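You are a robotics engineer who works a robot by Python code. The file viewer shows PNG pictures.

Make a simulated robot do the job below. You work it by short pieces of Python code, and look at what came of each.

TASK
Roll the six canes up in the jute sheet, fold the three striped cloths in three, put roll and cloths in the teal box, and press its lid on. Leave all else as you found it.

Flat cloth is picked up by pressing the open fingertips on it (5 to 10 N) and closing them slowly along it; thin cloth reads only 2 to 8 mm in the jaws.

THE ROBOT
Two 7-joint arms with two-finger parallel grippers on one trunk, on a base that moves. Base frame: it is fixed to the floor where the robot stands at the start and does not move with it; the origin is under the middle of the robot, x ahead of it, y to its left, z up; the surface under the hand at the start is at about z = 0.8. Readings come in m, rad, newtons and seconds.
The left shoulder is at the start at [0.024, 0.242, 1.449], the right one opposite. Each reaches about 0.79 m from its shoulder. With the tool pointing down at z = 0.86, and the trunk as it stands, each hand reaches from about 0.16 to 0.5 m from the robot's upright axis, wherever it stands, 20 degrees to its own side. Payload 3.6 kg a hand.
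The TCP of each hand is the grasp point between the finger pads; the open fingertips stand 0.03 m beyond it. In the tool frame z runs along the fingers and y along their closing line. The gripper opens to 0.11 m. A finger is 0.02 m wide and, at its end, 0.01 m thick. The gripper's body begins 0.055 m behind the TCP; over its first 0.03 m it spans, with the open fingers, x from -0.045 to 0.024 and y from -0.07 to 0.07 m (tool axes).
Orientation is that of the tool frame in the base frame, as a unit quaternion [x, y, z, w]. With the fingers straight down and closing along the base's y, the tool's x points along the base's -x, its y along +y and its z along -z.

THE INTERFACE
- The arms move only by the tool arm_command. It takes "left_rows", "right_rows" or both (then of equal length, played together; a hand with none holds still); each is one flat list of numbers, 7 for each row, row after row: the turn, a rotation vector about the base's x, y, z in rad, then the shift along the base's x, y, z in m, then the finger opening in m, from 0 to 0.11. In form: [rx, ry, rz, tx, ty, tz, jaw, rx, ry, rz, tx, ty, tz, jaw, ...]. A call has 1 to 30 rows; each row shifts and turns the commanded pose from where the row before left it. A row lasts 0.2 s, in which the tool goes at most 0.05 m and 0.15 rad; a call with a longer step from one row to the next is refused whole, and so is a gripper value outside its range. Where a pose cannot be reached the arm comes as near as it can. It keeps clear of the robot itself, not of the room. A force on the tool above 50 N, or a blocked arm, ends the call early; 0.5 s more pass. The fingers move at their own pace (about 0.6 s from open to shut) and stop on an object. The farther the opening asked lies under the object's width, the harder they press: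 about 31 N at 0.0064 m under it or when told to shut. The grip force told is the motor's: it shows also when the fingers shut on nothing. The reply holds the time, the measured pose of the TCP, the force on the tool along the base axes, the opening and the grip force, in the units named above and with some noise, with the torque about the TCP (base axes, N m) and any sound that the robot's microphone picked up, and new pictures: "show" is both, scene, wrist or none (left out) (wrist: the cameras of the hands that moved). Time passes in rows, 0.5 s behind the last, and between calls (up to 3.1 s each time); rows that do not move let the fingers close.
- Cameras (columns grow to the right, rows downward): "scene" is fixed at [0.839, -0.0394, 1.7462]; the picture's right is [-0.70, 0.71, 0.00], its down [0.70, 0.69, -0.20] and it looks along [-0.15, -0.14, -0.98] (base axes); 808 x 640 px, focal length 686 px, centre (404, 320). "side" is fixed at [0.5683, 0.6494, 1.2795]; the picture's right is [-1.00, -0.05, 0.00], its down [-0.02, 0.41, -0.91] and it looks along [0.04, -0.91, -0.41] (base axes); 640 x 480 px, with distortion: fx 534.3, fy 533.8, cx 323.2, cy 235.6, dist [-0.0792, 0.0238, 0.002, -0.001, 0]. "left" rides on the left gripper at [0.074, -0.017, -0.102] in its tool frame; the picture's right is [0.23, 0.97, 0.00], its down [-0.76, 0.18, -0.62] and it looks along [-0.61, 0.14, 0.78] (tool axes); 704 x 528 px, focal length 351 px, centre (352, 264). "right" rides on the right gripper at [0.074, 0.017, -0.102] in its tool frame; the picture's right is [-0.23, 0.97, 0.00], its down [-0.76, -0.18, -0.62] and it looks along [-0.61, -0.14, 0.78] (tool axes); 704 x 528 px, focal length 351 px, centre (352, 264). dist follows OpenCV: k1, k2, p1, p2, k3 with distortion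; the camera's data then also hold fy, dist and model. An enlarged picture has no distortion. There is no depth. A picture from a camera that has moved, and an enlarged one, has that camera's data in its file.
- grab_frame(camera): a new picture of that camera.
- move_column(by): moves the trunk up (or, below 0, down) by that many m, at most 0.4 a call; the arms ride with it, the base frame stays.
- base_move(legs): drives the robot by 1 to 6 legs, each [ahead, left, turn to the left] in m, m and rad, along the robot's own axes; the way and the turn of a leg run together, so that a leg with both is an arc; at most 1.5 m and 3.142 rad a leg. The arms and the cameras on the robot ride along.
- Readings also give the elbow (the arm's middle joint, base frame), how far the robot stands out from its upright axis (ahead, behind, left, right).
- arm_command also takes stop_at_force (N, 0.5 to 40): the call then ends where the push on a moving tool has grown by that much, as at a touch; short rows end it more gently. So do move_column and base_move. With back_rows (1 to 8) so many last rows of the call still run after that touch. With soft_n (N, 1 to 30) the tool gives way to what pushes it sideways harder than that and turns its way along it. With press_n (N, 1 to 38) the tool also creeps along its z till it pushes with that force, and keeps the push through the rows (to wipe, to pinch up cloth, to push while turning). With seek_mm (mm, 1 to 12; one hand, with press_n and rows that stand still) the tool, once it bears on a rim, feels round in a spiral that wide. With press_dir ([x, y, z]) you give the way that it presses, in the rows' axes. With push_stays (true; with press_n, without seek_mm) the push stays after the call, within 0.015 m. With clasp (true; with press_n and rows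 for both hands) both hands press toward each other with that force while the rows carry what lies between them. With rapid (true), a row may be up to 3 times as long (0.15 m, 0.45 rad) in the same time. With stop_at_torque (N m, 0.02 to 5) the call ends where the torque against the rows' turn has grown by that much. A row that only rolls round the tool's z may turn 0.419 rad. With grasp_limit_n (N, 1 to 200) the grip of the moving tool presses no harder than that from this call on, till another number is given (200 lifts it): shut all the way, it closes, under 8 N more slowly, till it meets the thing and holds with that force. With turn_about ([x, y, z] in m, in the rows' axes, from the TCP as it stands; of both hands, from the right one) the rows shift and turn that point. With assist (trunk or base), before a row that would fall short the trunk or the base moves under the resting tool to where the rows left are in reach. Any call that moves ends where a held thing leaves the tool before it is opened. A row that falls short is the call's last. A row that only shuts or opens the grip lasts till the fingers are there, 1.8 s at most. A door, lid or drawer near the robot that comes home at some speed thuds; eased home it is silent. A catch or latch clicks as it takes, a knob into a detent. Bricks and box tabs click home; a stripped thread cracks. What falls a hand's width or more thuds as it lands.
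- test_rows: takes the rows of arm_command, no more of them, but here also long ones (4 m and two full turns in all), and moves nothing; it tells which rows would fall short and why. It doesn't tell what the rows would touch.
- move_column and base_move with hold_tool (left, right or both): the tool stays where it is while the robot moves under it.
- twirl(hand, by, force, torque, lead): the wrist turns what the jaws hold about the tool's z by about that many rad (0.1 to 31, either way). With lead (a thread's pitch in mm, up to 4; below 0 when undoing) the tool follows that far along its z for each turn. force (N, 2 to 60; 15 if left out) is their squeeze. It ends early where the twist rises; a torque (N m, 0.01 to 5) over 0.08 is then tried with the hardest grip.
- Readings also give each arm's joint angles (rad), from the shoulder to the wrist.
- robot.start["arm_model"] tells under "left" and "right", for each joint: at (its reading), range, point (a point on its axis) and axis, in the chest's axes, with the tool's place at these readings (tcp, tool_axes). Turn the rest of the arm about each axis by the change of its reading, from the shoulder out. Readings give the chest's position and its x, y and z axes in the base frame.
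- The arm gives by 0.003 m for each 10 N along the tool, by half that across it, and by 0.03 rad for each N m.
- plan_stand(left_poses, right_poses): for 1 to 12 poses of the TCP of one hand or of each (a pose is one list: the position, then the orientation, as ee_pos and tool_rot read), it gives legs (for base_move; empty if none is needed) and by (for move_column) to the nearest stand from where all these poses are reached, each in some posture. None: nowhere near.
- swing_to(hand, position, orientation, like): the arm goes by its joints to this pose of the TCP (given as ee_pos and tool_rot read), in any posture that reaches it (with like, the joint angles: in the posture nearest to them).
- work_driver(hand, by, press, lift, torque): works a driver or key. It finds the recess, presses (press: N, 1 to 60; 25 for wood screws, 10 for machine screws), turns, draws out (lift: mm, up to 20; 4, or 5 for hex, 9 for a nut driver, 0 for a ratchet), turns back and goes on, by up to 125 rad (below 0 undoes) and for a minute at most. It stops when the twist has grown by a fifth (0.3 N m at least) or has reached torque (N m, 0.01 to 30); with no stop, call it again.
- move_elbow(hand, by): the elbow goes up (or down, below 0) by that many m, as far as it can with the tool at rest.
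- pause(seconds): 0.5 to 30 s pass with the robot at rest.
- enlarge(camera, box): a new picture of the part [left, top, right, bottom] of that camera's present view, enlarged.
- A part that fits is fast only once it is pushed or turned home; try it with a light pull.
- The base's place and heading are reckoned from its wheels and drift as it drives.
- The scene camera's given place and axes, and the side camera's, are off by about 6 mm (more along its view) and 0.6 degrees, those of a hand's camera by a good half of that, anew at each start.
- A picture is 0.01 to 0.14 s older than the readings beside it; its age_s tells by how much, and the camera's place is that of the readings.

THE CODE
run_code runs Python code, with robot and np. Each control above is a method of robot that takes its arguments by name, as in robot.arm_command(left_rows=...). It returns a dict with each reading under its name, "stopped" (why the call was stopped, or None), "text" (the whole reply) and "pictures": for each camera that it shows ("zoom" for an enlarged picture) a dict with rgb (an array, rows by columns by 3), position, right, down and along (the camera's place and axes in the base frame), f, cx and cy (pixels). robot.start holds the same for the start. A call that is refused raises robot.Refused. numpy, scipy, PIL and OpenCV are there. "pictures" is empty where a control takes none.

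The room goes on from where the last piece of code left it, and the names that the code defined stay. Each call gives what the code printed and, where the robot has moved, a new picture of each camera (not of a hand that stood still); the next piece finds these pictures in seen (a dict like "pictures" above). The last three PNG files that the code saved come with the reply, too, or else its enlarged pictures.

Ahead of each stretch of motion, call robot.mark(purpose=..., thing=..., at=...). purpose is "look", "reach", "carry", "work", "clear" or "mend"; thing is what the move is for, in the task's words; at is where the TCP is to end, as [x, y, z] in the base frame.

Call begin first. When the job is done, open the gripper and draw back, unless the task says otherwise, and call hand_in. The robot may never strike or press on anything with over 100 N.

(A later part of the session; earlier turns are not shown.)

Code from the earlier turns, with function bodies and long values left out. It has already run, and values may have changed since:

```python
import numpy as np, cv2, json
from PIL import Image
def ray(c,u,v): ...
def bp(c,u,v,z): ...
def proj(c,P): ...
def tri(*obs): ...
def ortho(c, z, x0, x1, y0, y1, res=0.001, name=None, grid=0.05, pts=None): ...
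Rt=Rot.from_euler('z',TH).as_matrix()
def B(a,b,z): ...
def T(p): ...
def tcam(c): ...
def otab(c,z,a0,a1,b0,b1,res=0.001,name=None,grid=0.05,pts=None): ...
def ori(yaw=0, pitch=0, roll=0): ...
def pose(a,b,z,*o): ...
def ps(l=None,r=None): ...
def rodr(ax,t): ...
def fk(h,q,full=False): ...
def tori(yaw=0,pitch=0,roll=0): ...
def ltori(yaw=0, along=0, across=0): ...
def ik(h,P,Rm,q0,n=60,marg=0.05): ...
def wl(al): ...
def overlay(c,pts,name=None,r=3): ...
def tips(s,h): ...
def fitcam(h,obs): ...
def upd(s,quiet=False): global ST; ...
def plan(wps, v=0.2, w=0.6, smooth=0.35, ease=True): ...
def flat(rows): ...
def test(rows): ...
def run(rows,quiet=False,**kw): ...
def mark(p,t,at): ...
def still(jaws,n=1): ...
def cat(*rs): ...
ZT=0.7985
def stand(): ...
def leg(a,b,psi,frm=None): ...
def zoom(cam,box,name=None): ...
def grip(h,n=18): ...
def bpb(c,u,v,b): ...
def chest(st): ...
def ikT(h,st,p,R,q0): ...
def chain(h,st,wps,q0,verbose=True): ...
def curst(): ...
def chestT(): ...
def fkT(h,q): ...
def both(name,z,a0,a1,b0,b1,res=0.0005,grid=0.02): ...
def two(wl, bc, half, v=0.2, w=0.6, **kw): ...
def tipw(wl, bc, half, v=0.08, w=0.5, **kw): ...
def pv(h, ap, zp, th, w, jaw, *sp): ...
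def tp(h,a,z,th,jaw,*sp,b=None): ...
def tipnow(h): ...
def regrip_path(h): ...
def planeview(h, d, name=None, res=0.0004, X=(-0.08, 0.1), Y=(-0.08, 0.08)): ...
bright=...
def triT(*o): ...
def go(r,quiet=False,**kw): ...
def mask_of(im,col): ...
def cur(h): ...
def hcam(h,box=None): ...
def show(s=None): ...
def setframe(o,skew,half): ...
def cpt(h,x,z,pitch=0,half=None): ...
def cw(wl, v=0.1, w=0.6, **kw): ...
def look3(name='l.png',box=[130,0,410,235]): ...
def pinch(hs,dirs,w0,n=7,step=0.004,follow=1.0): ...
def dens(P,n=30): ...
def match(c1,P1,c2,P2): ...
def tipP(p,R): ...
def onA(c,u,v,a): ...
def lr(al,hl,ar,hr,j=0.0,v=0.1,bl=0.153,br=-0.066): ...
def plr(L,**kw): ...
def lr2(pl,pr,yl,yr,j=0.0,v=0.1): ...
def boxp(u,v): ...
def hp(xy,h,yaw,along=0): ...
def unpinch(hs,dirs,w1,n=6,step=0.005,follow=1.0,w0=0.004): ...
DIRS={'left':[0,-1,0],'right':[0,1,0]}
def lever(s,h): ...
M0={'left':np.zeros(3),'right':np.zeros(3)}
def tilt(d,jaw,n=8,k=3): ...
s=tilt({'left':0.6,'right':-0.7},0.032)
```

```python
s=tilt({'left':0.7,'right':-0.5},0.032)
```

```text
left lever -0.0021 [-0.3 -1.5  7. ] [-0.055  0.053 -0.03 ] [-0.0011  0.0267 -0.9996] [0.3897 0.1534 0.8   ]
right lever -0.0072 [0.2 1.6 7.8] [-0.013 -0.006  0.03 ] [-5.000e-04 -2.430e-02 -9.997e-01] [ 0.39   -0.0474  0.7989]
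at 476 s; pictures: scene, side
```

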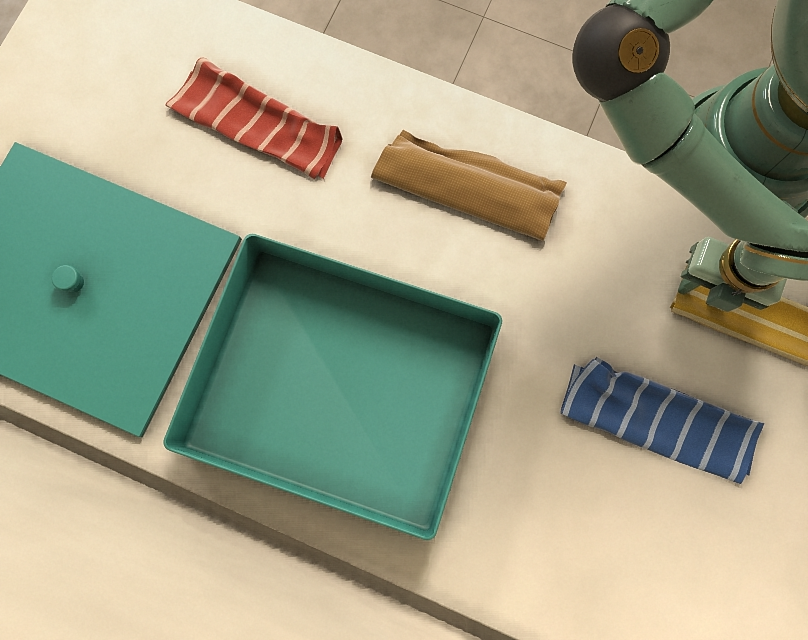

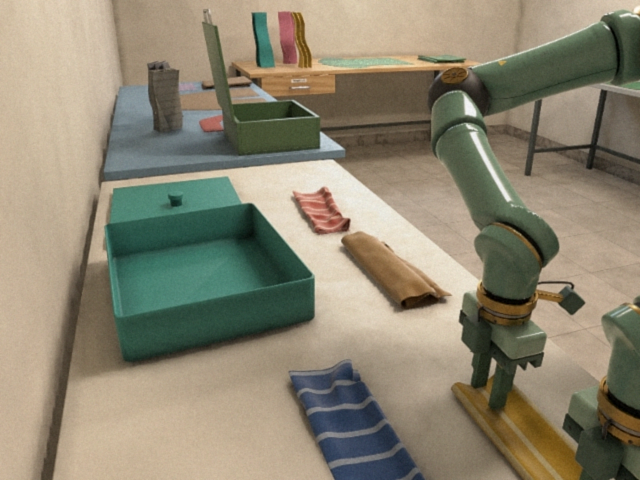

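```python
s=pinch(['left','right'],DIRS,0.032,n=8,follow=1.0)
c=hcam('left',[220,60,500,270]); Image.fromarray(c['rgb']).save('l.png')
c=hcam('right',[210,60,490,270]); Image.fromarray(c['rgb']).save('r.png')
zs=zoom('side',[420,320,640,480],'zs.png')
```

```text
t 477.8 stopped: None
  left tip [0.3897 0.1406 0.8   ] z [ 0.    0.03 -1.  ] yaw -0.1 w 0.0037 g 11.1 F [-0.5  1.9  9.9] q [ 1.35  0.42 -1.88  1.71  1.6  -1.46  1.83] el [0.31 0.39 1.14]
  right tip [ 0.3901 -0.0344  0.7988] z [ 0.01 -0.03 -1.  ] yaw 0.2 w 0.0048 g 30.8 F [ 0.7 -1.1  8.4] q [ 1.37  0.39 -1.89  1.7   1.62 -1.45  1.85] el [ 0.32 -0.29  1.14]
   stops so far: 1
at 478 s; pictures: scene, right, left, side, l.png, r.png, zs.png
```

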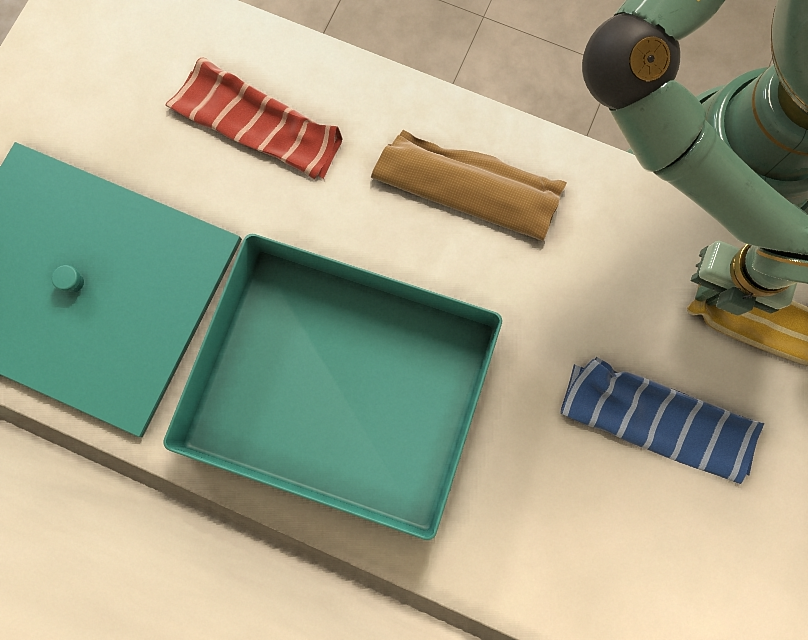

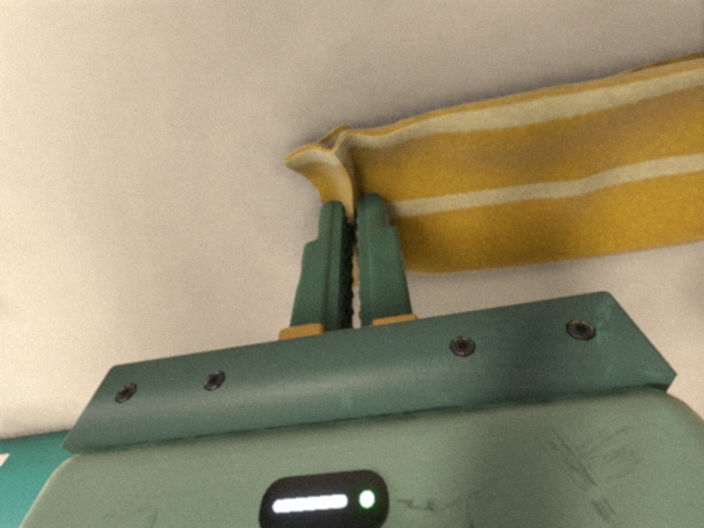

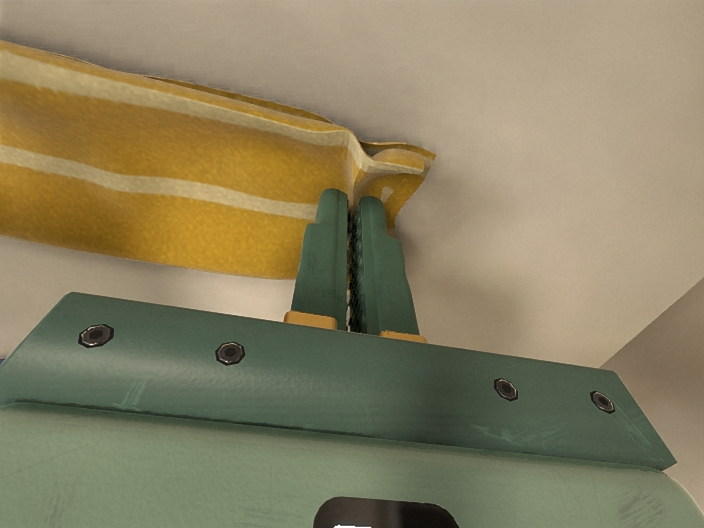

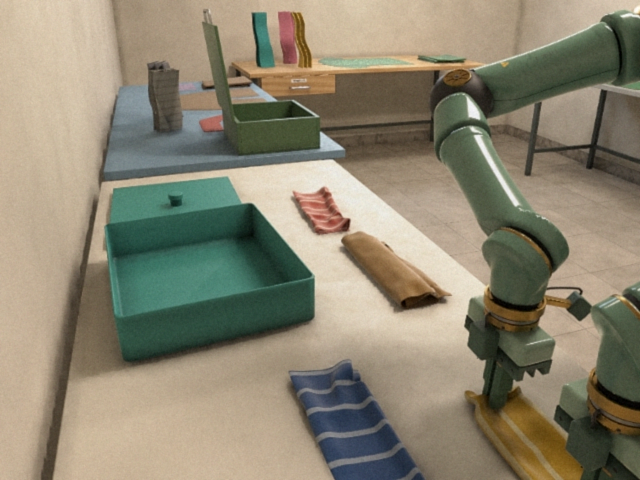

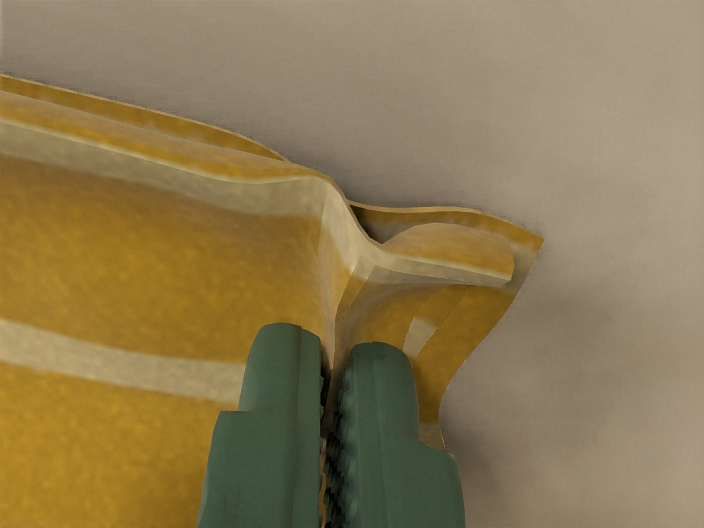

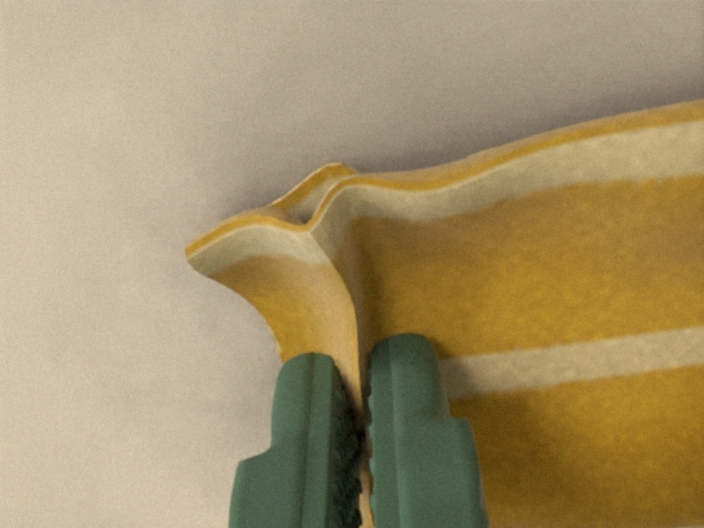

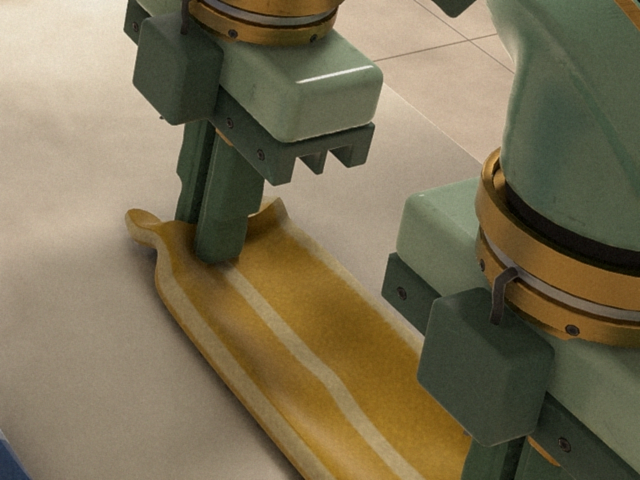

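```python
mark('carry','yellow striped cloth',[0.39,0.053,ZT+0.06])
W={h:[(cur(h)[0]+[0,0,0.034],None,0.0,0.04)] for h in ('left','right')}
s=go(plan(W,0.04))
c=hcam('left',[120,40,500,300]); Image.fromarray(c['rgb']).save('l.png')
c=hcam('right',[210,40,590,300]); Image.fromarray(c['rgb']).save('r.png')
zs=zoom('side',[420,300,640,480],'zs.png')
```

```text
t 479.6 stopped: None
  left tip [0.3897 0.1411 0.831 ] z [ 0.    0.03 -1.  ] yaw -0.1 w 0.0032 g 8.7 F [-0.3 -0.1  0.3] q [ 1.42  0.45 -1.87  1.79  1.67 -1.5   1.87] el [0.31 0.4  1.15]
  right tip [ 0.3906 -0.0346  0.8293] z [ 0.   -0.03 -1.  ] yaw 0.2 w 0.0047 g 31.3 F [-0.4  0.8 -0.4] q [ 1.44  0.41 -1.88  1.77  1.69 -1.5   1.89] el [ 0.32 -0.29  1.16]
   stops so far: 1
at 480 s; pictures: scene, right, left, side, l.png, r.png, zs.png
```

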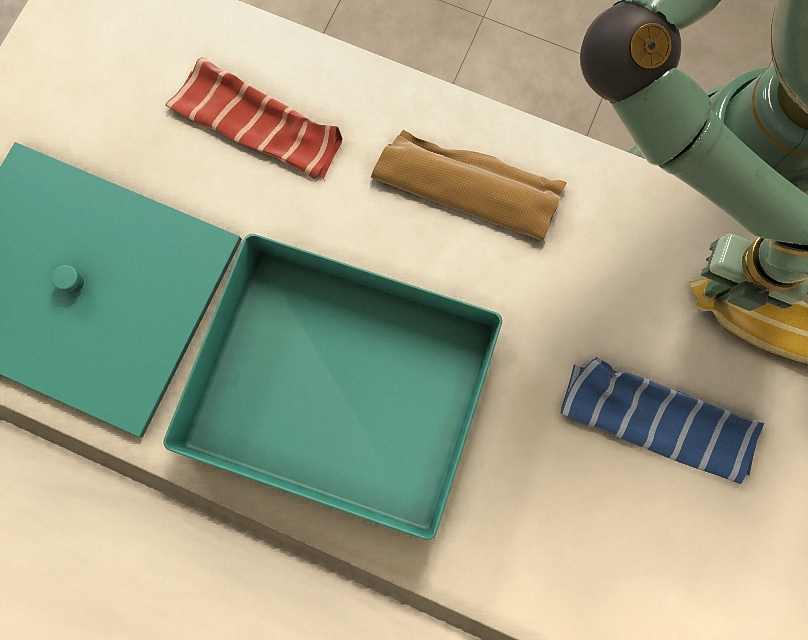

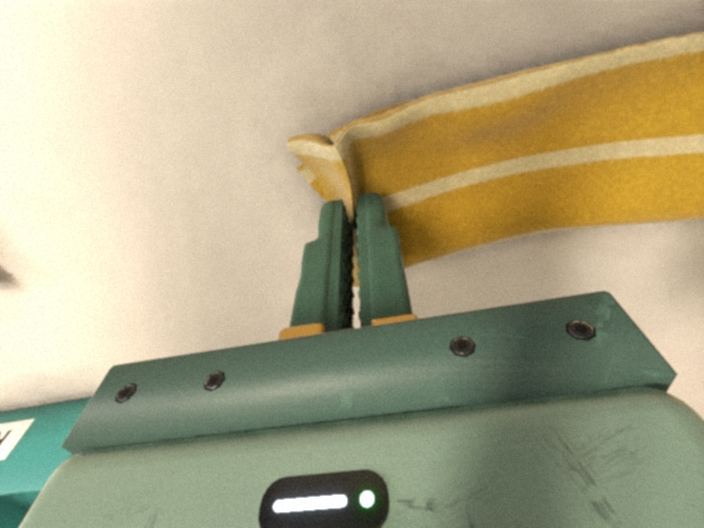

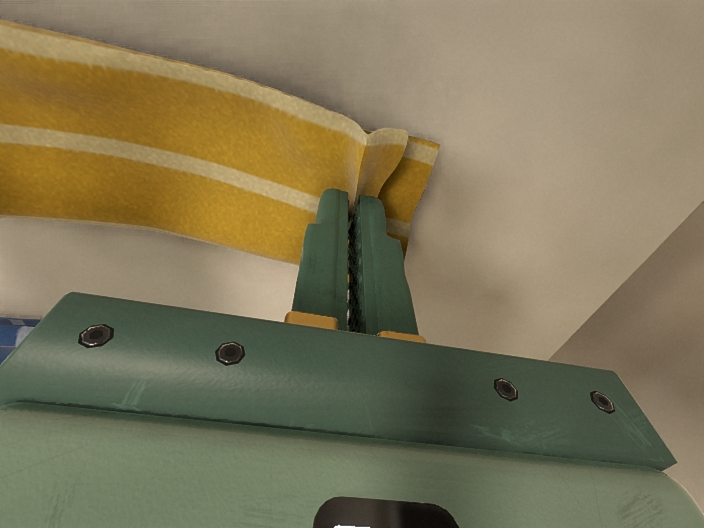

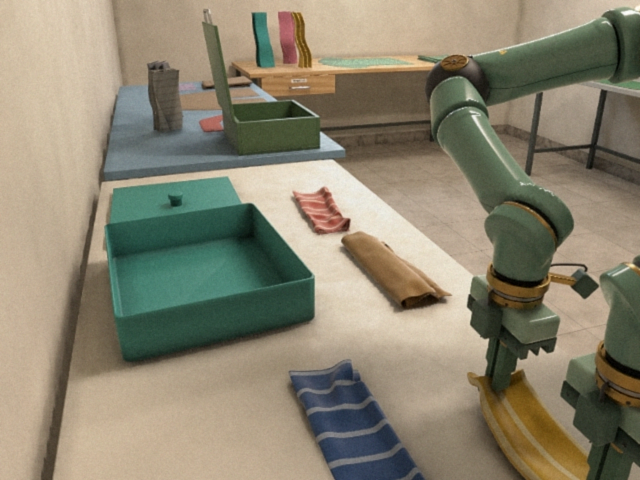

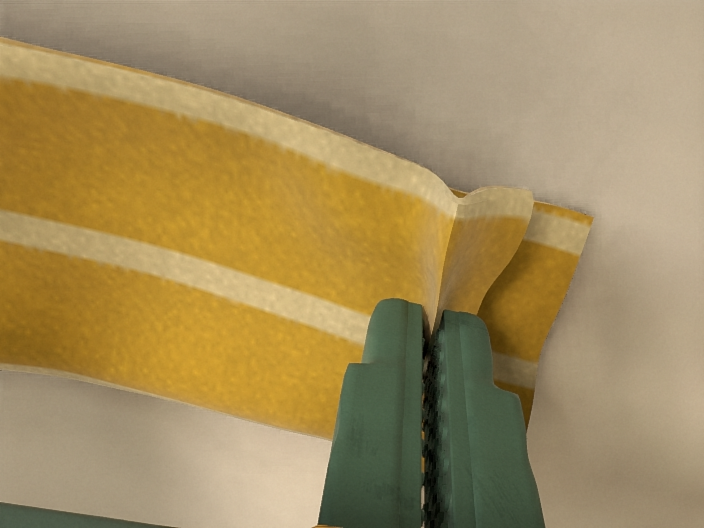

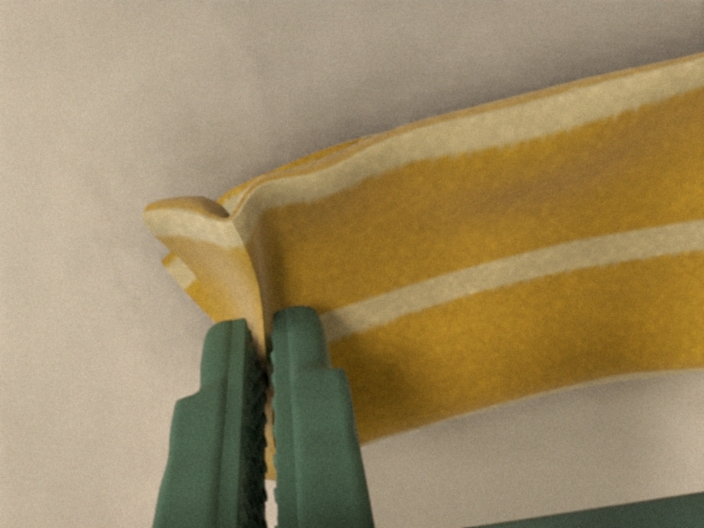

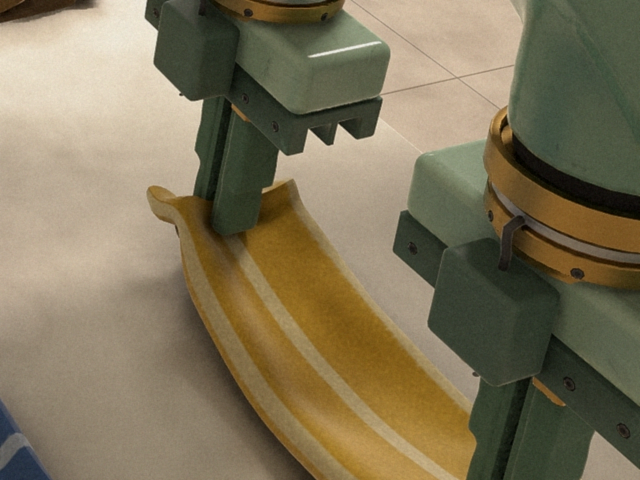

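```python
mark('mend','yellow striped cloth',[0.39,0.053,ZT+0.033])
W={h:[(cur(h)[0]+[0,0,-0.029],None,0.0,0.04)] for h in ('left','right')}
s=go(plan(W,0.04),quiet=True)
s=run(still({'left':0.0},3),press_n=8,quiet=True); print(T(s['left_wrist_force']))
s=unpinch(['left'],DIRS,0.032,n=8)
s=tilt({'left':-0.35},0.032)
c=hcam('left',[220,60,500,270]); Image.fromarray(c['rgb']).save('l.png')
```

```text
[-1.45672597  0.66929025  6.7       ]
t 483.4 stopped: None
  left tip [0.3899 0.1521 0.8002] z [-0.    0.03 -1.  ] yaw -0.2 w 0.0318 g 0.6 F [ 0.2 -2.4  8.5] q [ 1.35  0.46 -1.87  1.73  1.6  -1.45  1.79] el [0.31 0.4  1.14]
  right tip [ 0.3898 -0.0349  0.8008] z [ 0.   -0.03 -1.  ] yaw 0.2 w 0.0047 g 31.3 F [-0.2  0.6  0.5] q [ 1.38  0.39 -1.89  1.71  1.62 -1.45  1.85] el [ 0.32 -0.29  1.14]
   stops so far: 1
left lever -0.0104 [ 0.4 -2.   7.8] [-0.135  0.095 -0.01 ] [-0.0042  0.0211 -0.9998] [0.3898 0.153  0.8   ]
at 484 s; pictures: scene, right, left, side, l.png
```

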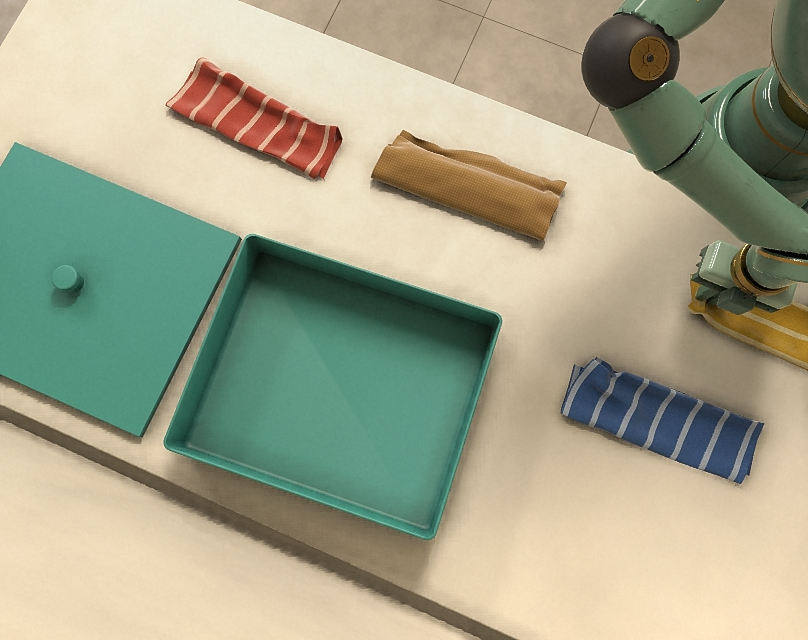

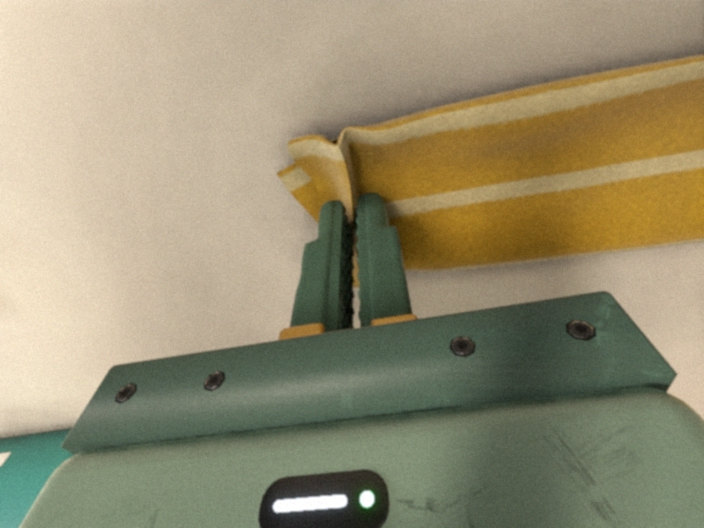

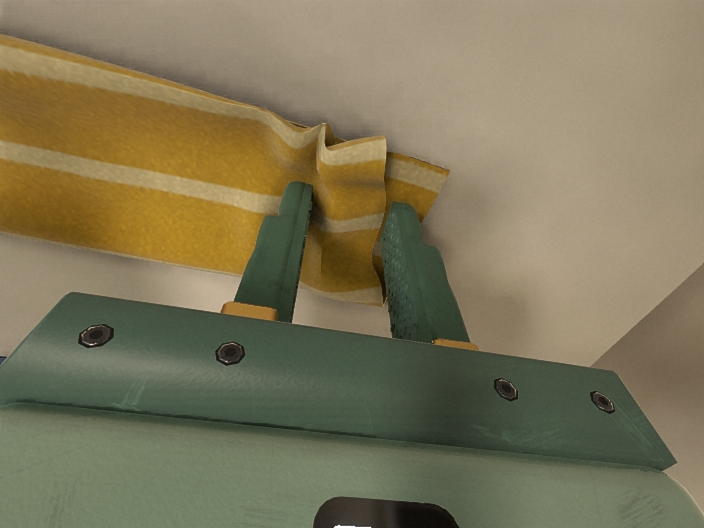

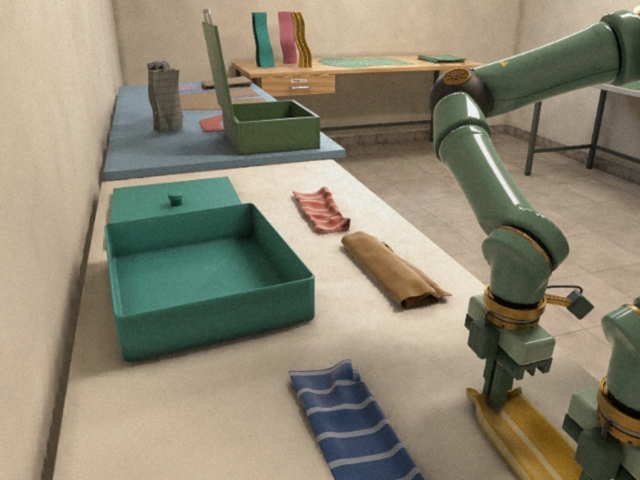

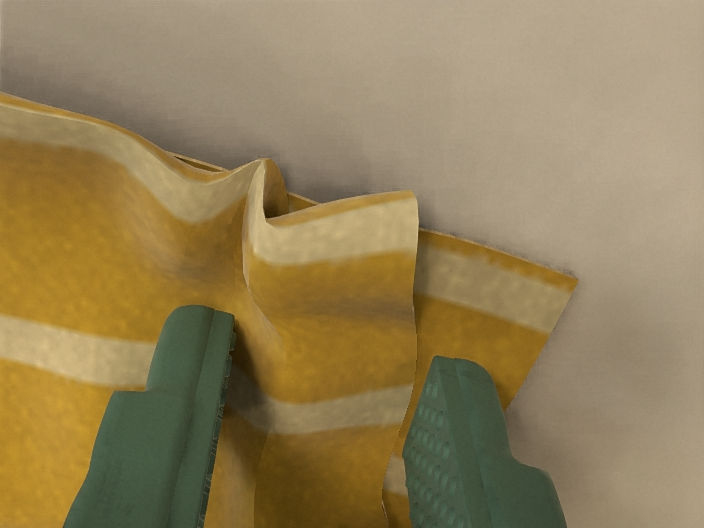

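```python
p,R=cur('left')
r=plan({'left':[(p+[0,0,0.018],None,0.032,0.06),(p+[0,-0.007,0.018],None,0.018,0.04),(p+[0,-0.007,0.004],None,0.018,0.05)]},0.05)
s=go(r,quiet=True)
s=run(still({'left':0.018},3),press_n=7,quiet=True); print(T(s['left_wrist_force']),lever(s,'left'))
rows=np.array([[0,0,0,*(Rt@np.array([0,0.0023,0])),w] for w in (0.0226,0.0272,0.0318,0.0364)])
s=run({'left':rows},press_n=7)
print(lever(s,'left'))
c=hcam('left',[220,60,500,270]); Image.fromarray(c['rgb']).save('l.png')
```

```text
[1.11295194 0.10647996 5.9       ] -0.0014619420134108331
t 488.1 stopped: None
  left tip [0.3892 0.1547 0.7999] z [-0.    0.02 -1.  ] yaw -0.2 w 0.0367 g 0.0 F [-0.1 -1.9  6.1] q [ 1.35  0.48 -1.87  1.74  1.59 -1.44  1.79] el [0.3  0.41 1.14]
  right tip [ 0.3899 -0.0347  0.8006] z [ 0.   -0.03 -1.  ] yaw 0.2 w 0.0047 g 30.6 F [-0.4  0.9  0.6] q [ 1.38  0.39 -1.89  1.71  1.62 -1.45  1.85] el [ 0.32 -0.29  1.14]
   stops so far: 1
-0.0018092978295077718
at 488 s; pictures: scene, left, side, l.png
```

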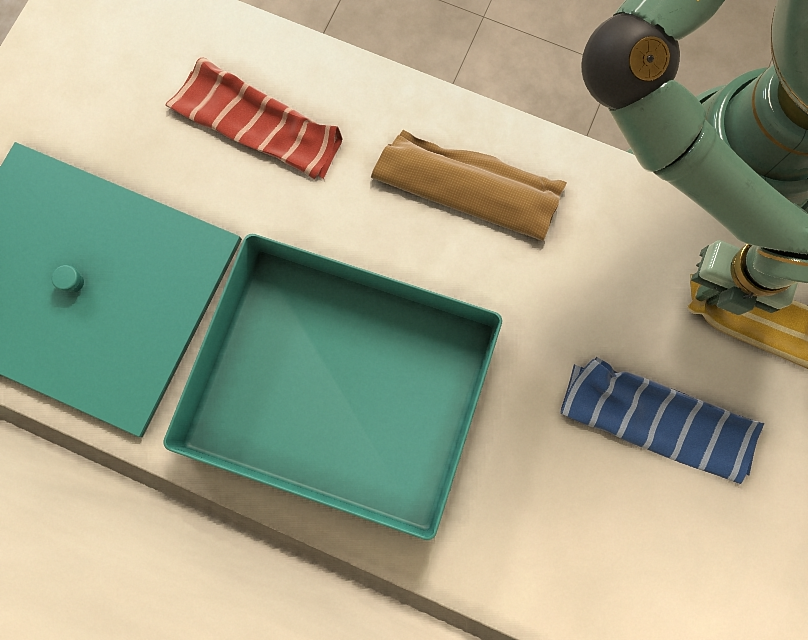

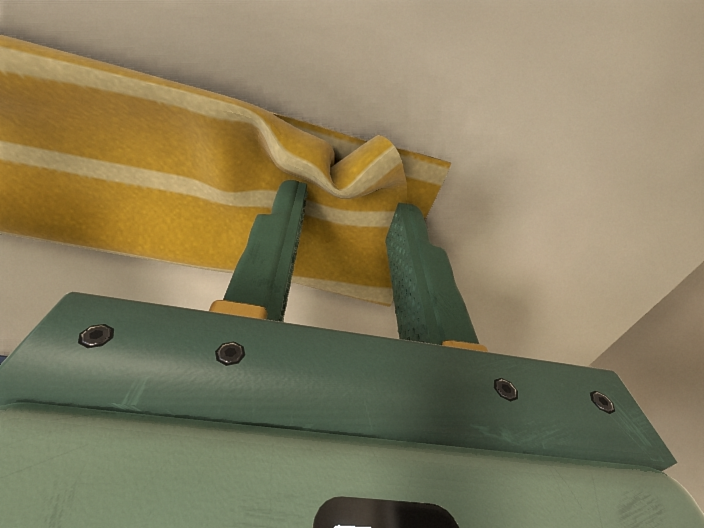

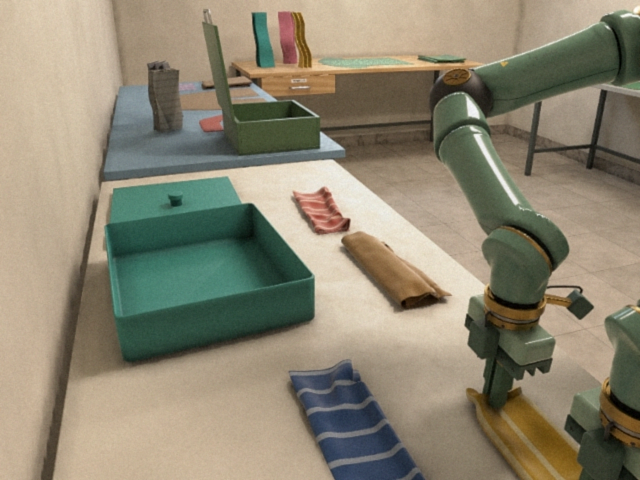

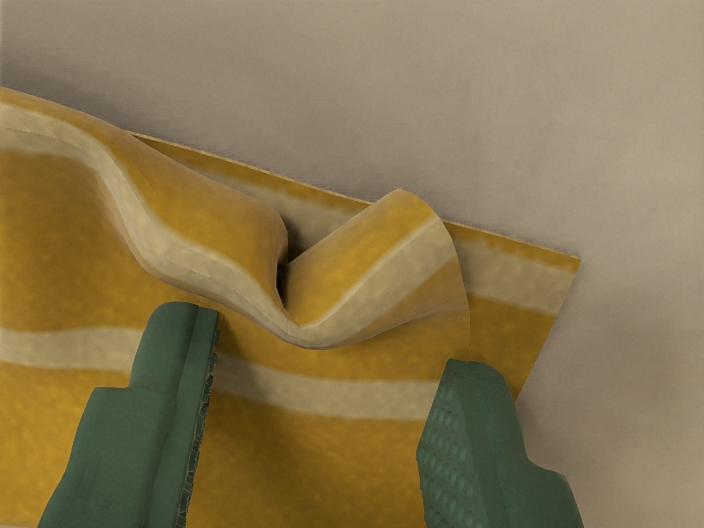

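```python
p,R=cur('left')
r=plan({'left':[(p+[0,0.002,0.016],None,0.036,0.06),(p+[0.005,-0.008,0.016],None,0.033,0.04),(p+[0.005,-0.008,0.004],None,0.033,0.05)]},0.05)
s=go(r,quiet=True)
s=run(still({'left':0.033},4),press_n=9); print(lever(s,'left'))
c=hcam('left',[220,60,500,270]); Image.fromarray(c['rgb']).save('l.png')
```

```text
t 490.6 stopped: None
  left tip [0.3946 0.1484 0.7998] z [-0.    0.03 -1.  ] yaw -0.4 w 0.0336 g 0.0 F [-1.6  1.2  9. ] q [ 1.35  0.45 -1.87  1.7   1.61 -1.45  1.78] el [0.31 0.4  1.14]
  right tip [ 0.3897 -0.0347  0.8006] z [ 0.   -0.03 -1.  ] yaw 0.2 w 0.0047 g 30.7 F [-0.4  0.5  0.7] q [ 1.38  0.39 -1.89  1.71  1.62 -1.45  1.85] el [ 0.32 -0.29  1.14]
   stops so far: 1
-0.0006383644279601188
at 491 s; pictures: scene, left, side, l.png
```

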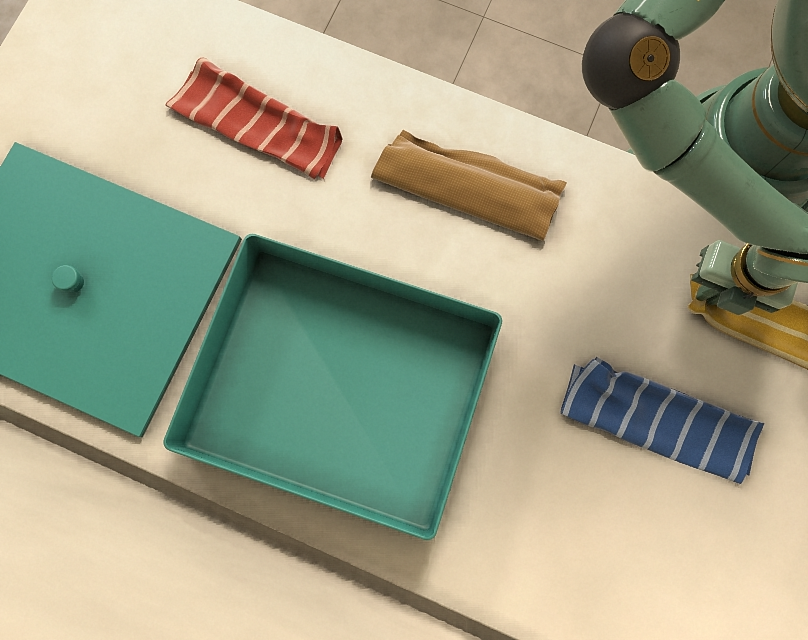

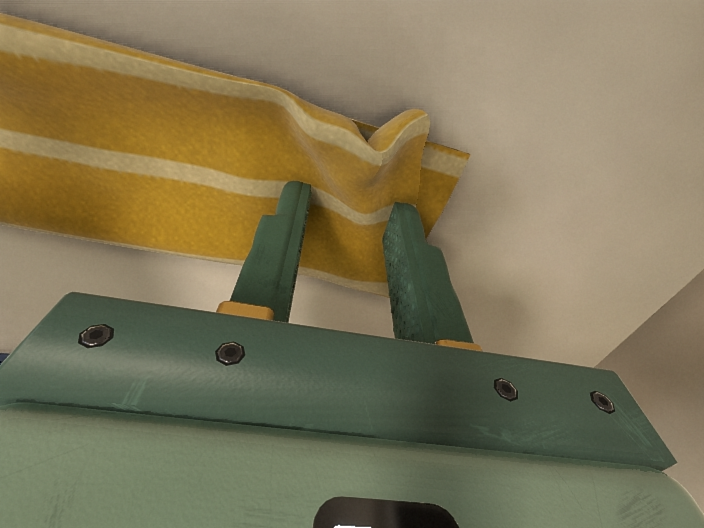

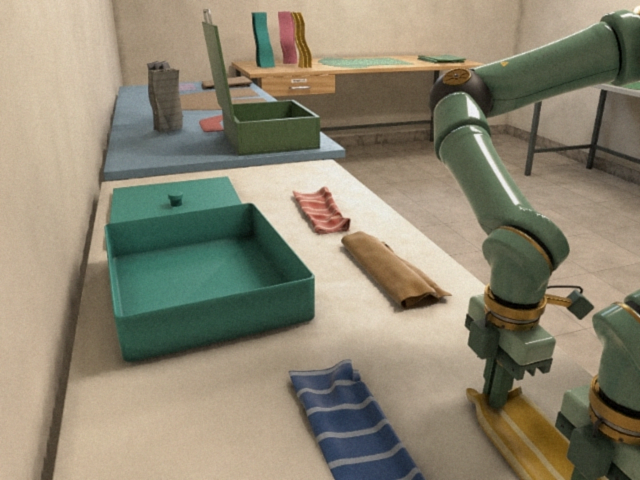

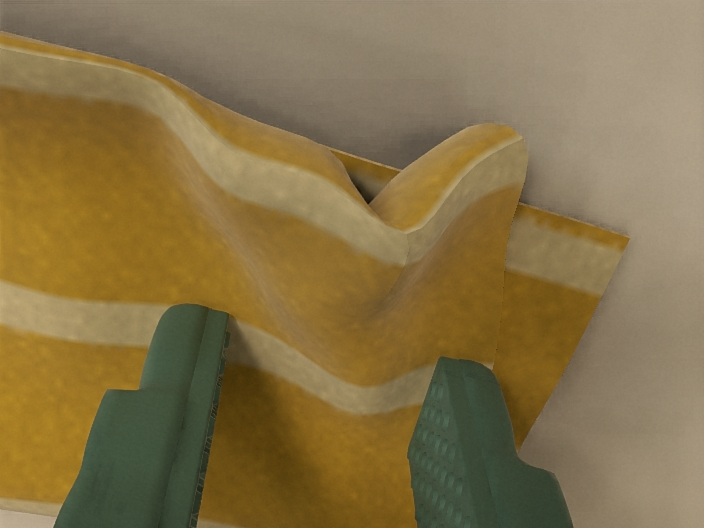

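```python
s=tilt({'left':-0.3},0.033,n=9,k=1)
s=pinch(['left'],DIRS,0.033,n=9,follow=1.0)
c=hcam('left',[220,60,500,270]); Image.fromarray(c['rgb']).save('l.png')
```

```text
left lever -0.0003 [-1.6  1.1  8.8] [ 0.035  0.008 -0.02 ] [-0.0034  0.0251 -0.9997] [0.3946 0.1484 0.7998]
t 493.0 stopped: None
  left tip [0.3946 0.1339 0.8002] z [ 0.    0.02 -1.  ] yaw -0.2 w 0.004 g 30.5 F [-0.2  1.8 10.3] q [ 1.35  0.41 -1.86  1.69  1.61 -1.45  1.81] el [0.31 0.39 1.13]
  right tip [ 0.3898 -0.0346  0.8007] z [ 0.   -0.03 -1.  ] yaw 0.2 w 0.0047 g 31.1 F [-0.5  0.5  0.5] q [ 1.38  0.39 -1.89  1.71  1.62 -1.45  1.85] el [ 0.32 -0.29  1.14]
   stops so far: 1
at 493 s; pictures: scene, left, side, l.png
```

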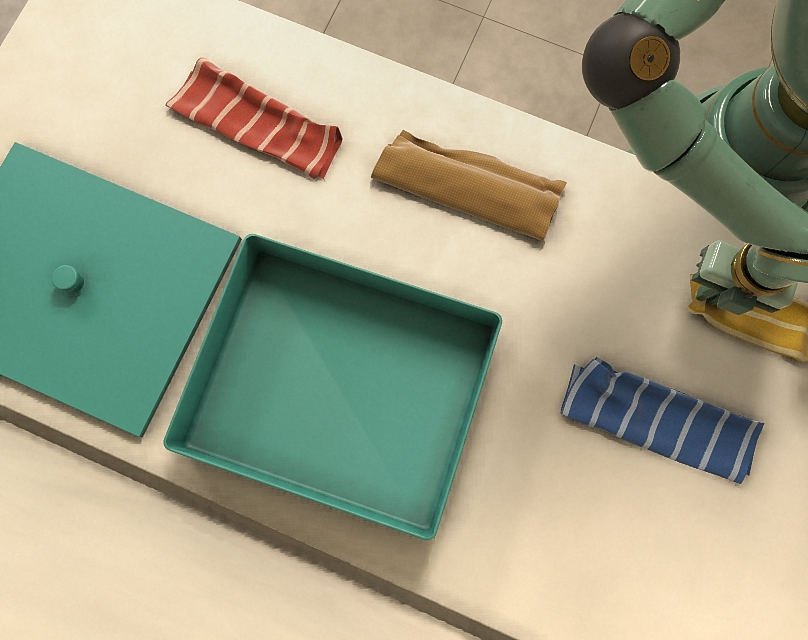

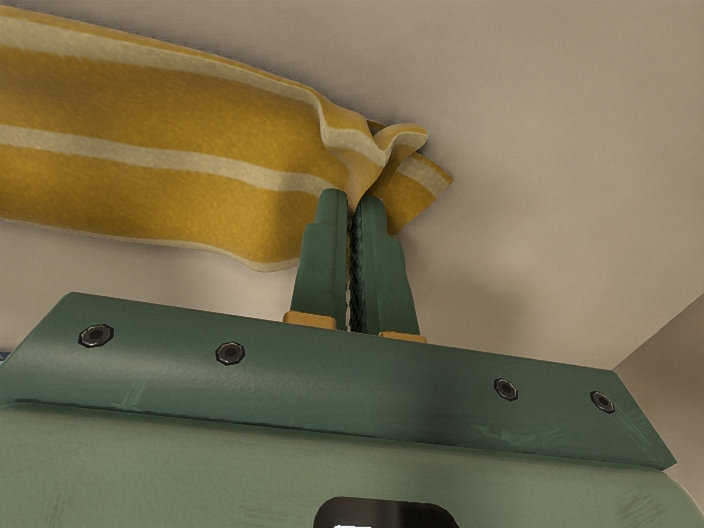

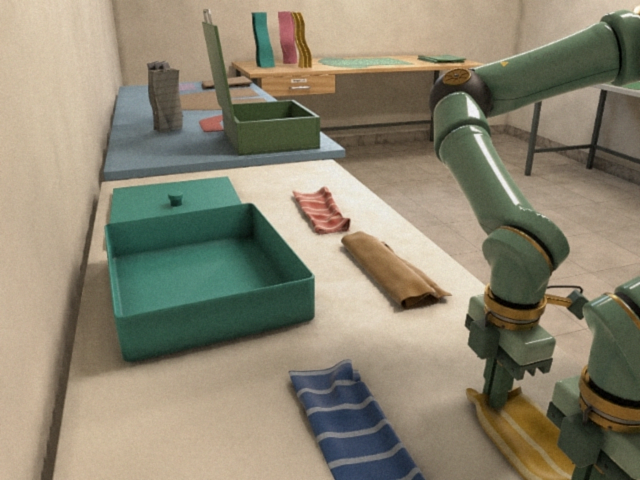

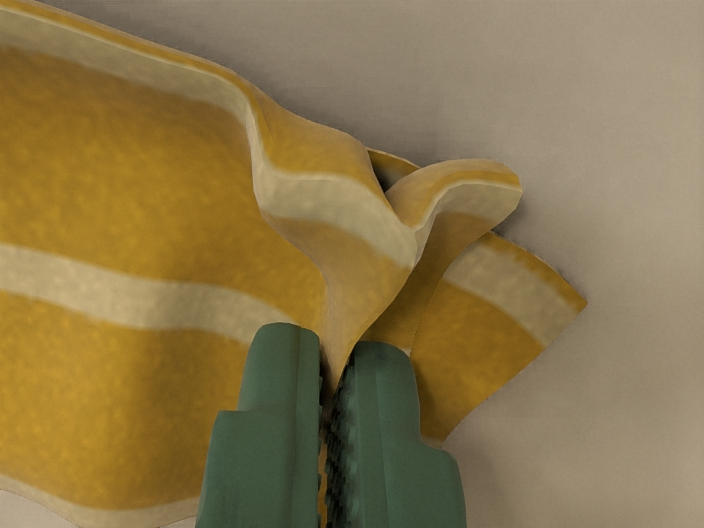

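```python
mark('carry','yellow striped cloth',[0.39,0.053,ZT+0.075])
W={'left':[(cur('left')[0]+[0,0.003,0.045],None,0.0,0.04)],'right':[(cur('right')[0]+[0,-0.001,0.042],None,0.0,0.04)]}
s=go(plan(W,0.04))
c=hcam('left',[120,40,500,300]); Image.fromarray(c['rgb']).save('l.png')
c=hcam('right',[210,40,590,300]); Image.fromarray(c['rgb']).save('r.png')
zs=zoom('side',[420,300,640,480],'zs.png')
```

```text
t 495.2 stopped: None
  left tip [0.3943 0.1371 0.8423] z [ 0.    0.02 -1.  ] yaw -0.2 w 0.004 g 31.1 F [ 0.2 -0.8  0.9] q [ 1.44  0.45 -1.85  1.79  1.7  -1.52  1.86] el [0.32 0.4  1.16]
  right tip [ 0.3906 -0.0351  0.8424] z [ 0.   -0.03 -1.  ] yaw 0.2 w 0.0047 g 30.8 F [-0.4  1.2 -0.2] q [ 1.47  0.42 -1.87  1.8   1.72 -1.52  1.9 ] el [ 0.32 -0.3   1.17]
   stops so far: 1
at 495 s; pictures: scene, right, left, side, l.png, r.png, zs.png
```

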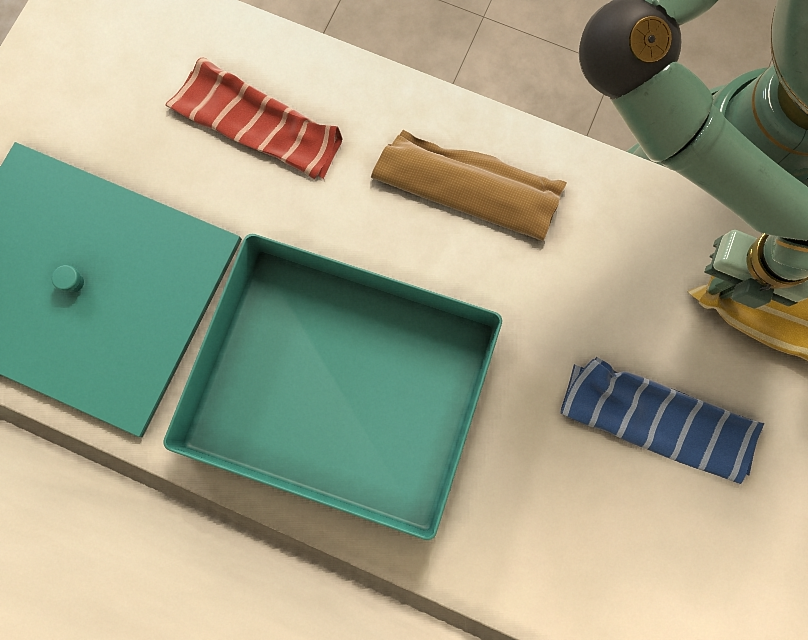

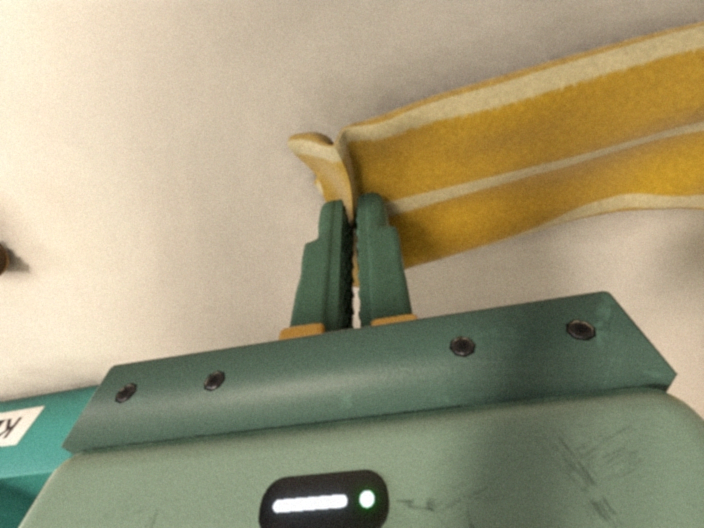

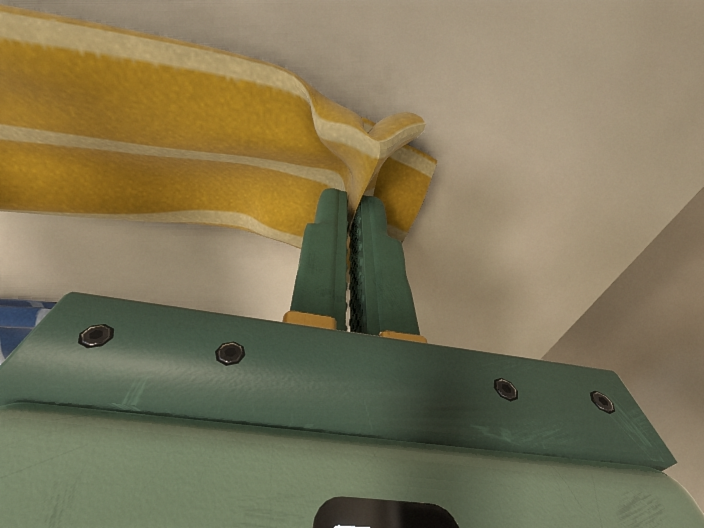

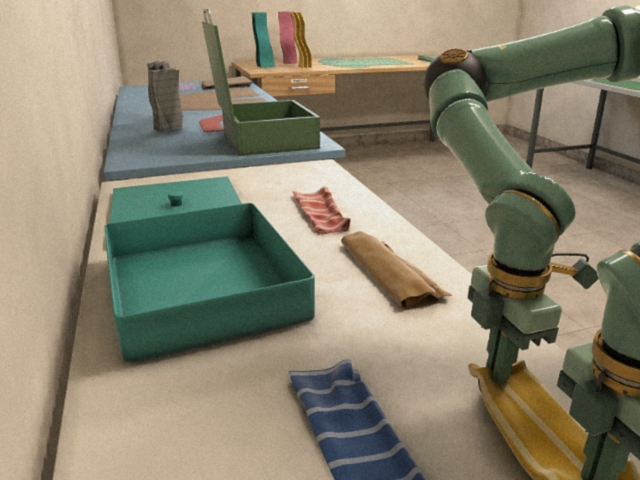

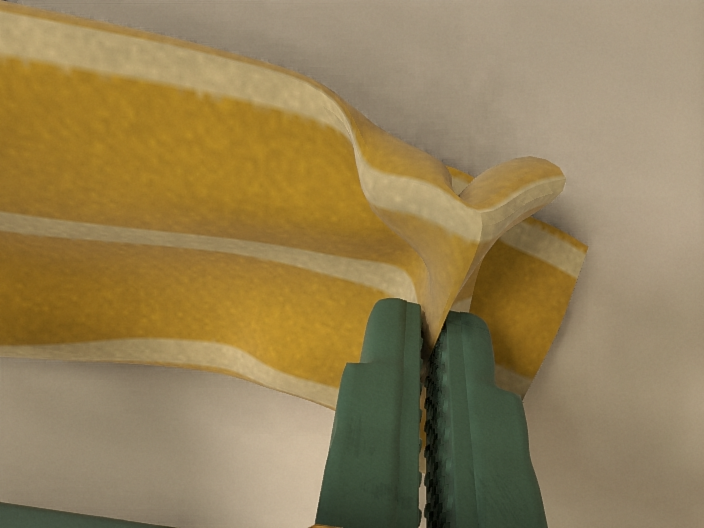

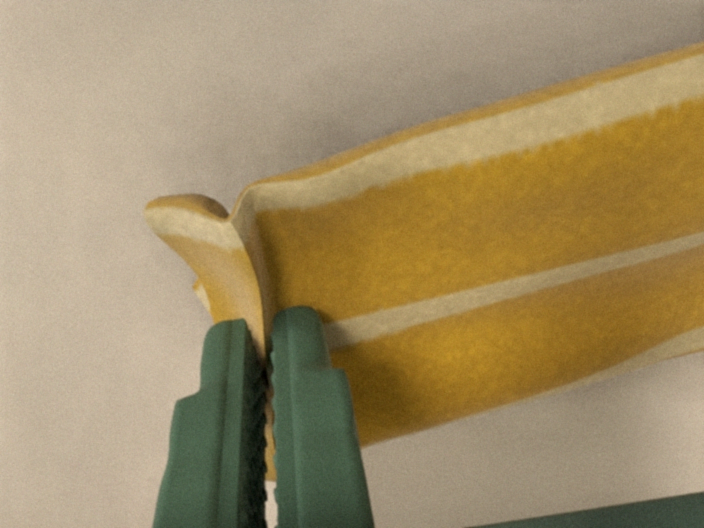

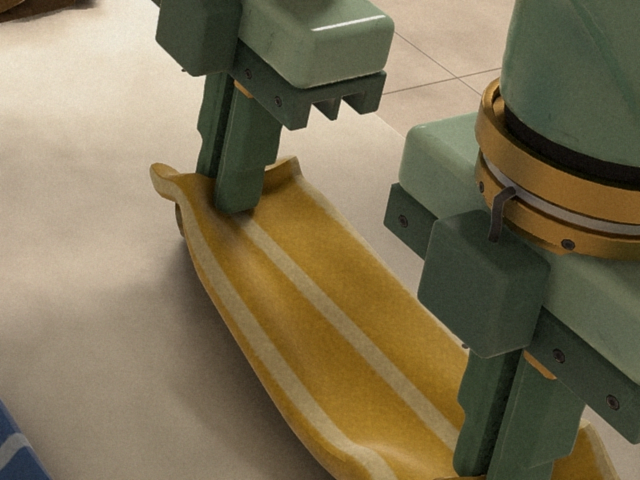

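```python
cl=hcam('left'); cr=hcam('right')
print('L corner',T(bp(cl,437,161,ZT+0.001)), 'L far',T(bp(cl,402,240,ZT+0.001)))
c=hcam('right',[270,120,390,210]); bright(c,'r.png')
print('R corner',T(bp(cr,316,180,ZT+0.001)))
z=zoom('scene',[660,250,808,380],'z.png')
zs=zoom('side',[455,350,555,425],'zs.png')
```

```text
L corner [0.37965676 0.18063185 0.7995    ] L far [0.43024361 0.17837017 0.7995    ]
R corner [ 0.38924225 -0.05774661  0.7995    ]
at 495 s; pictures: r.png, z.png, zs.png
```

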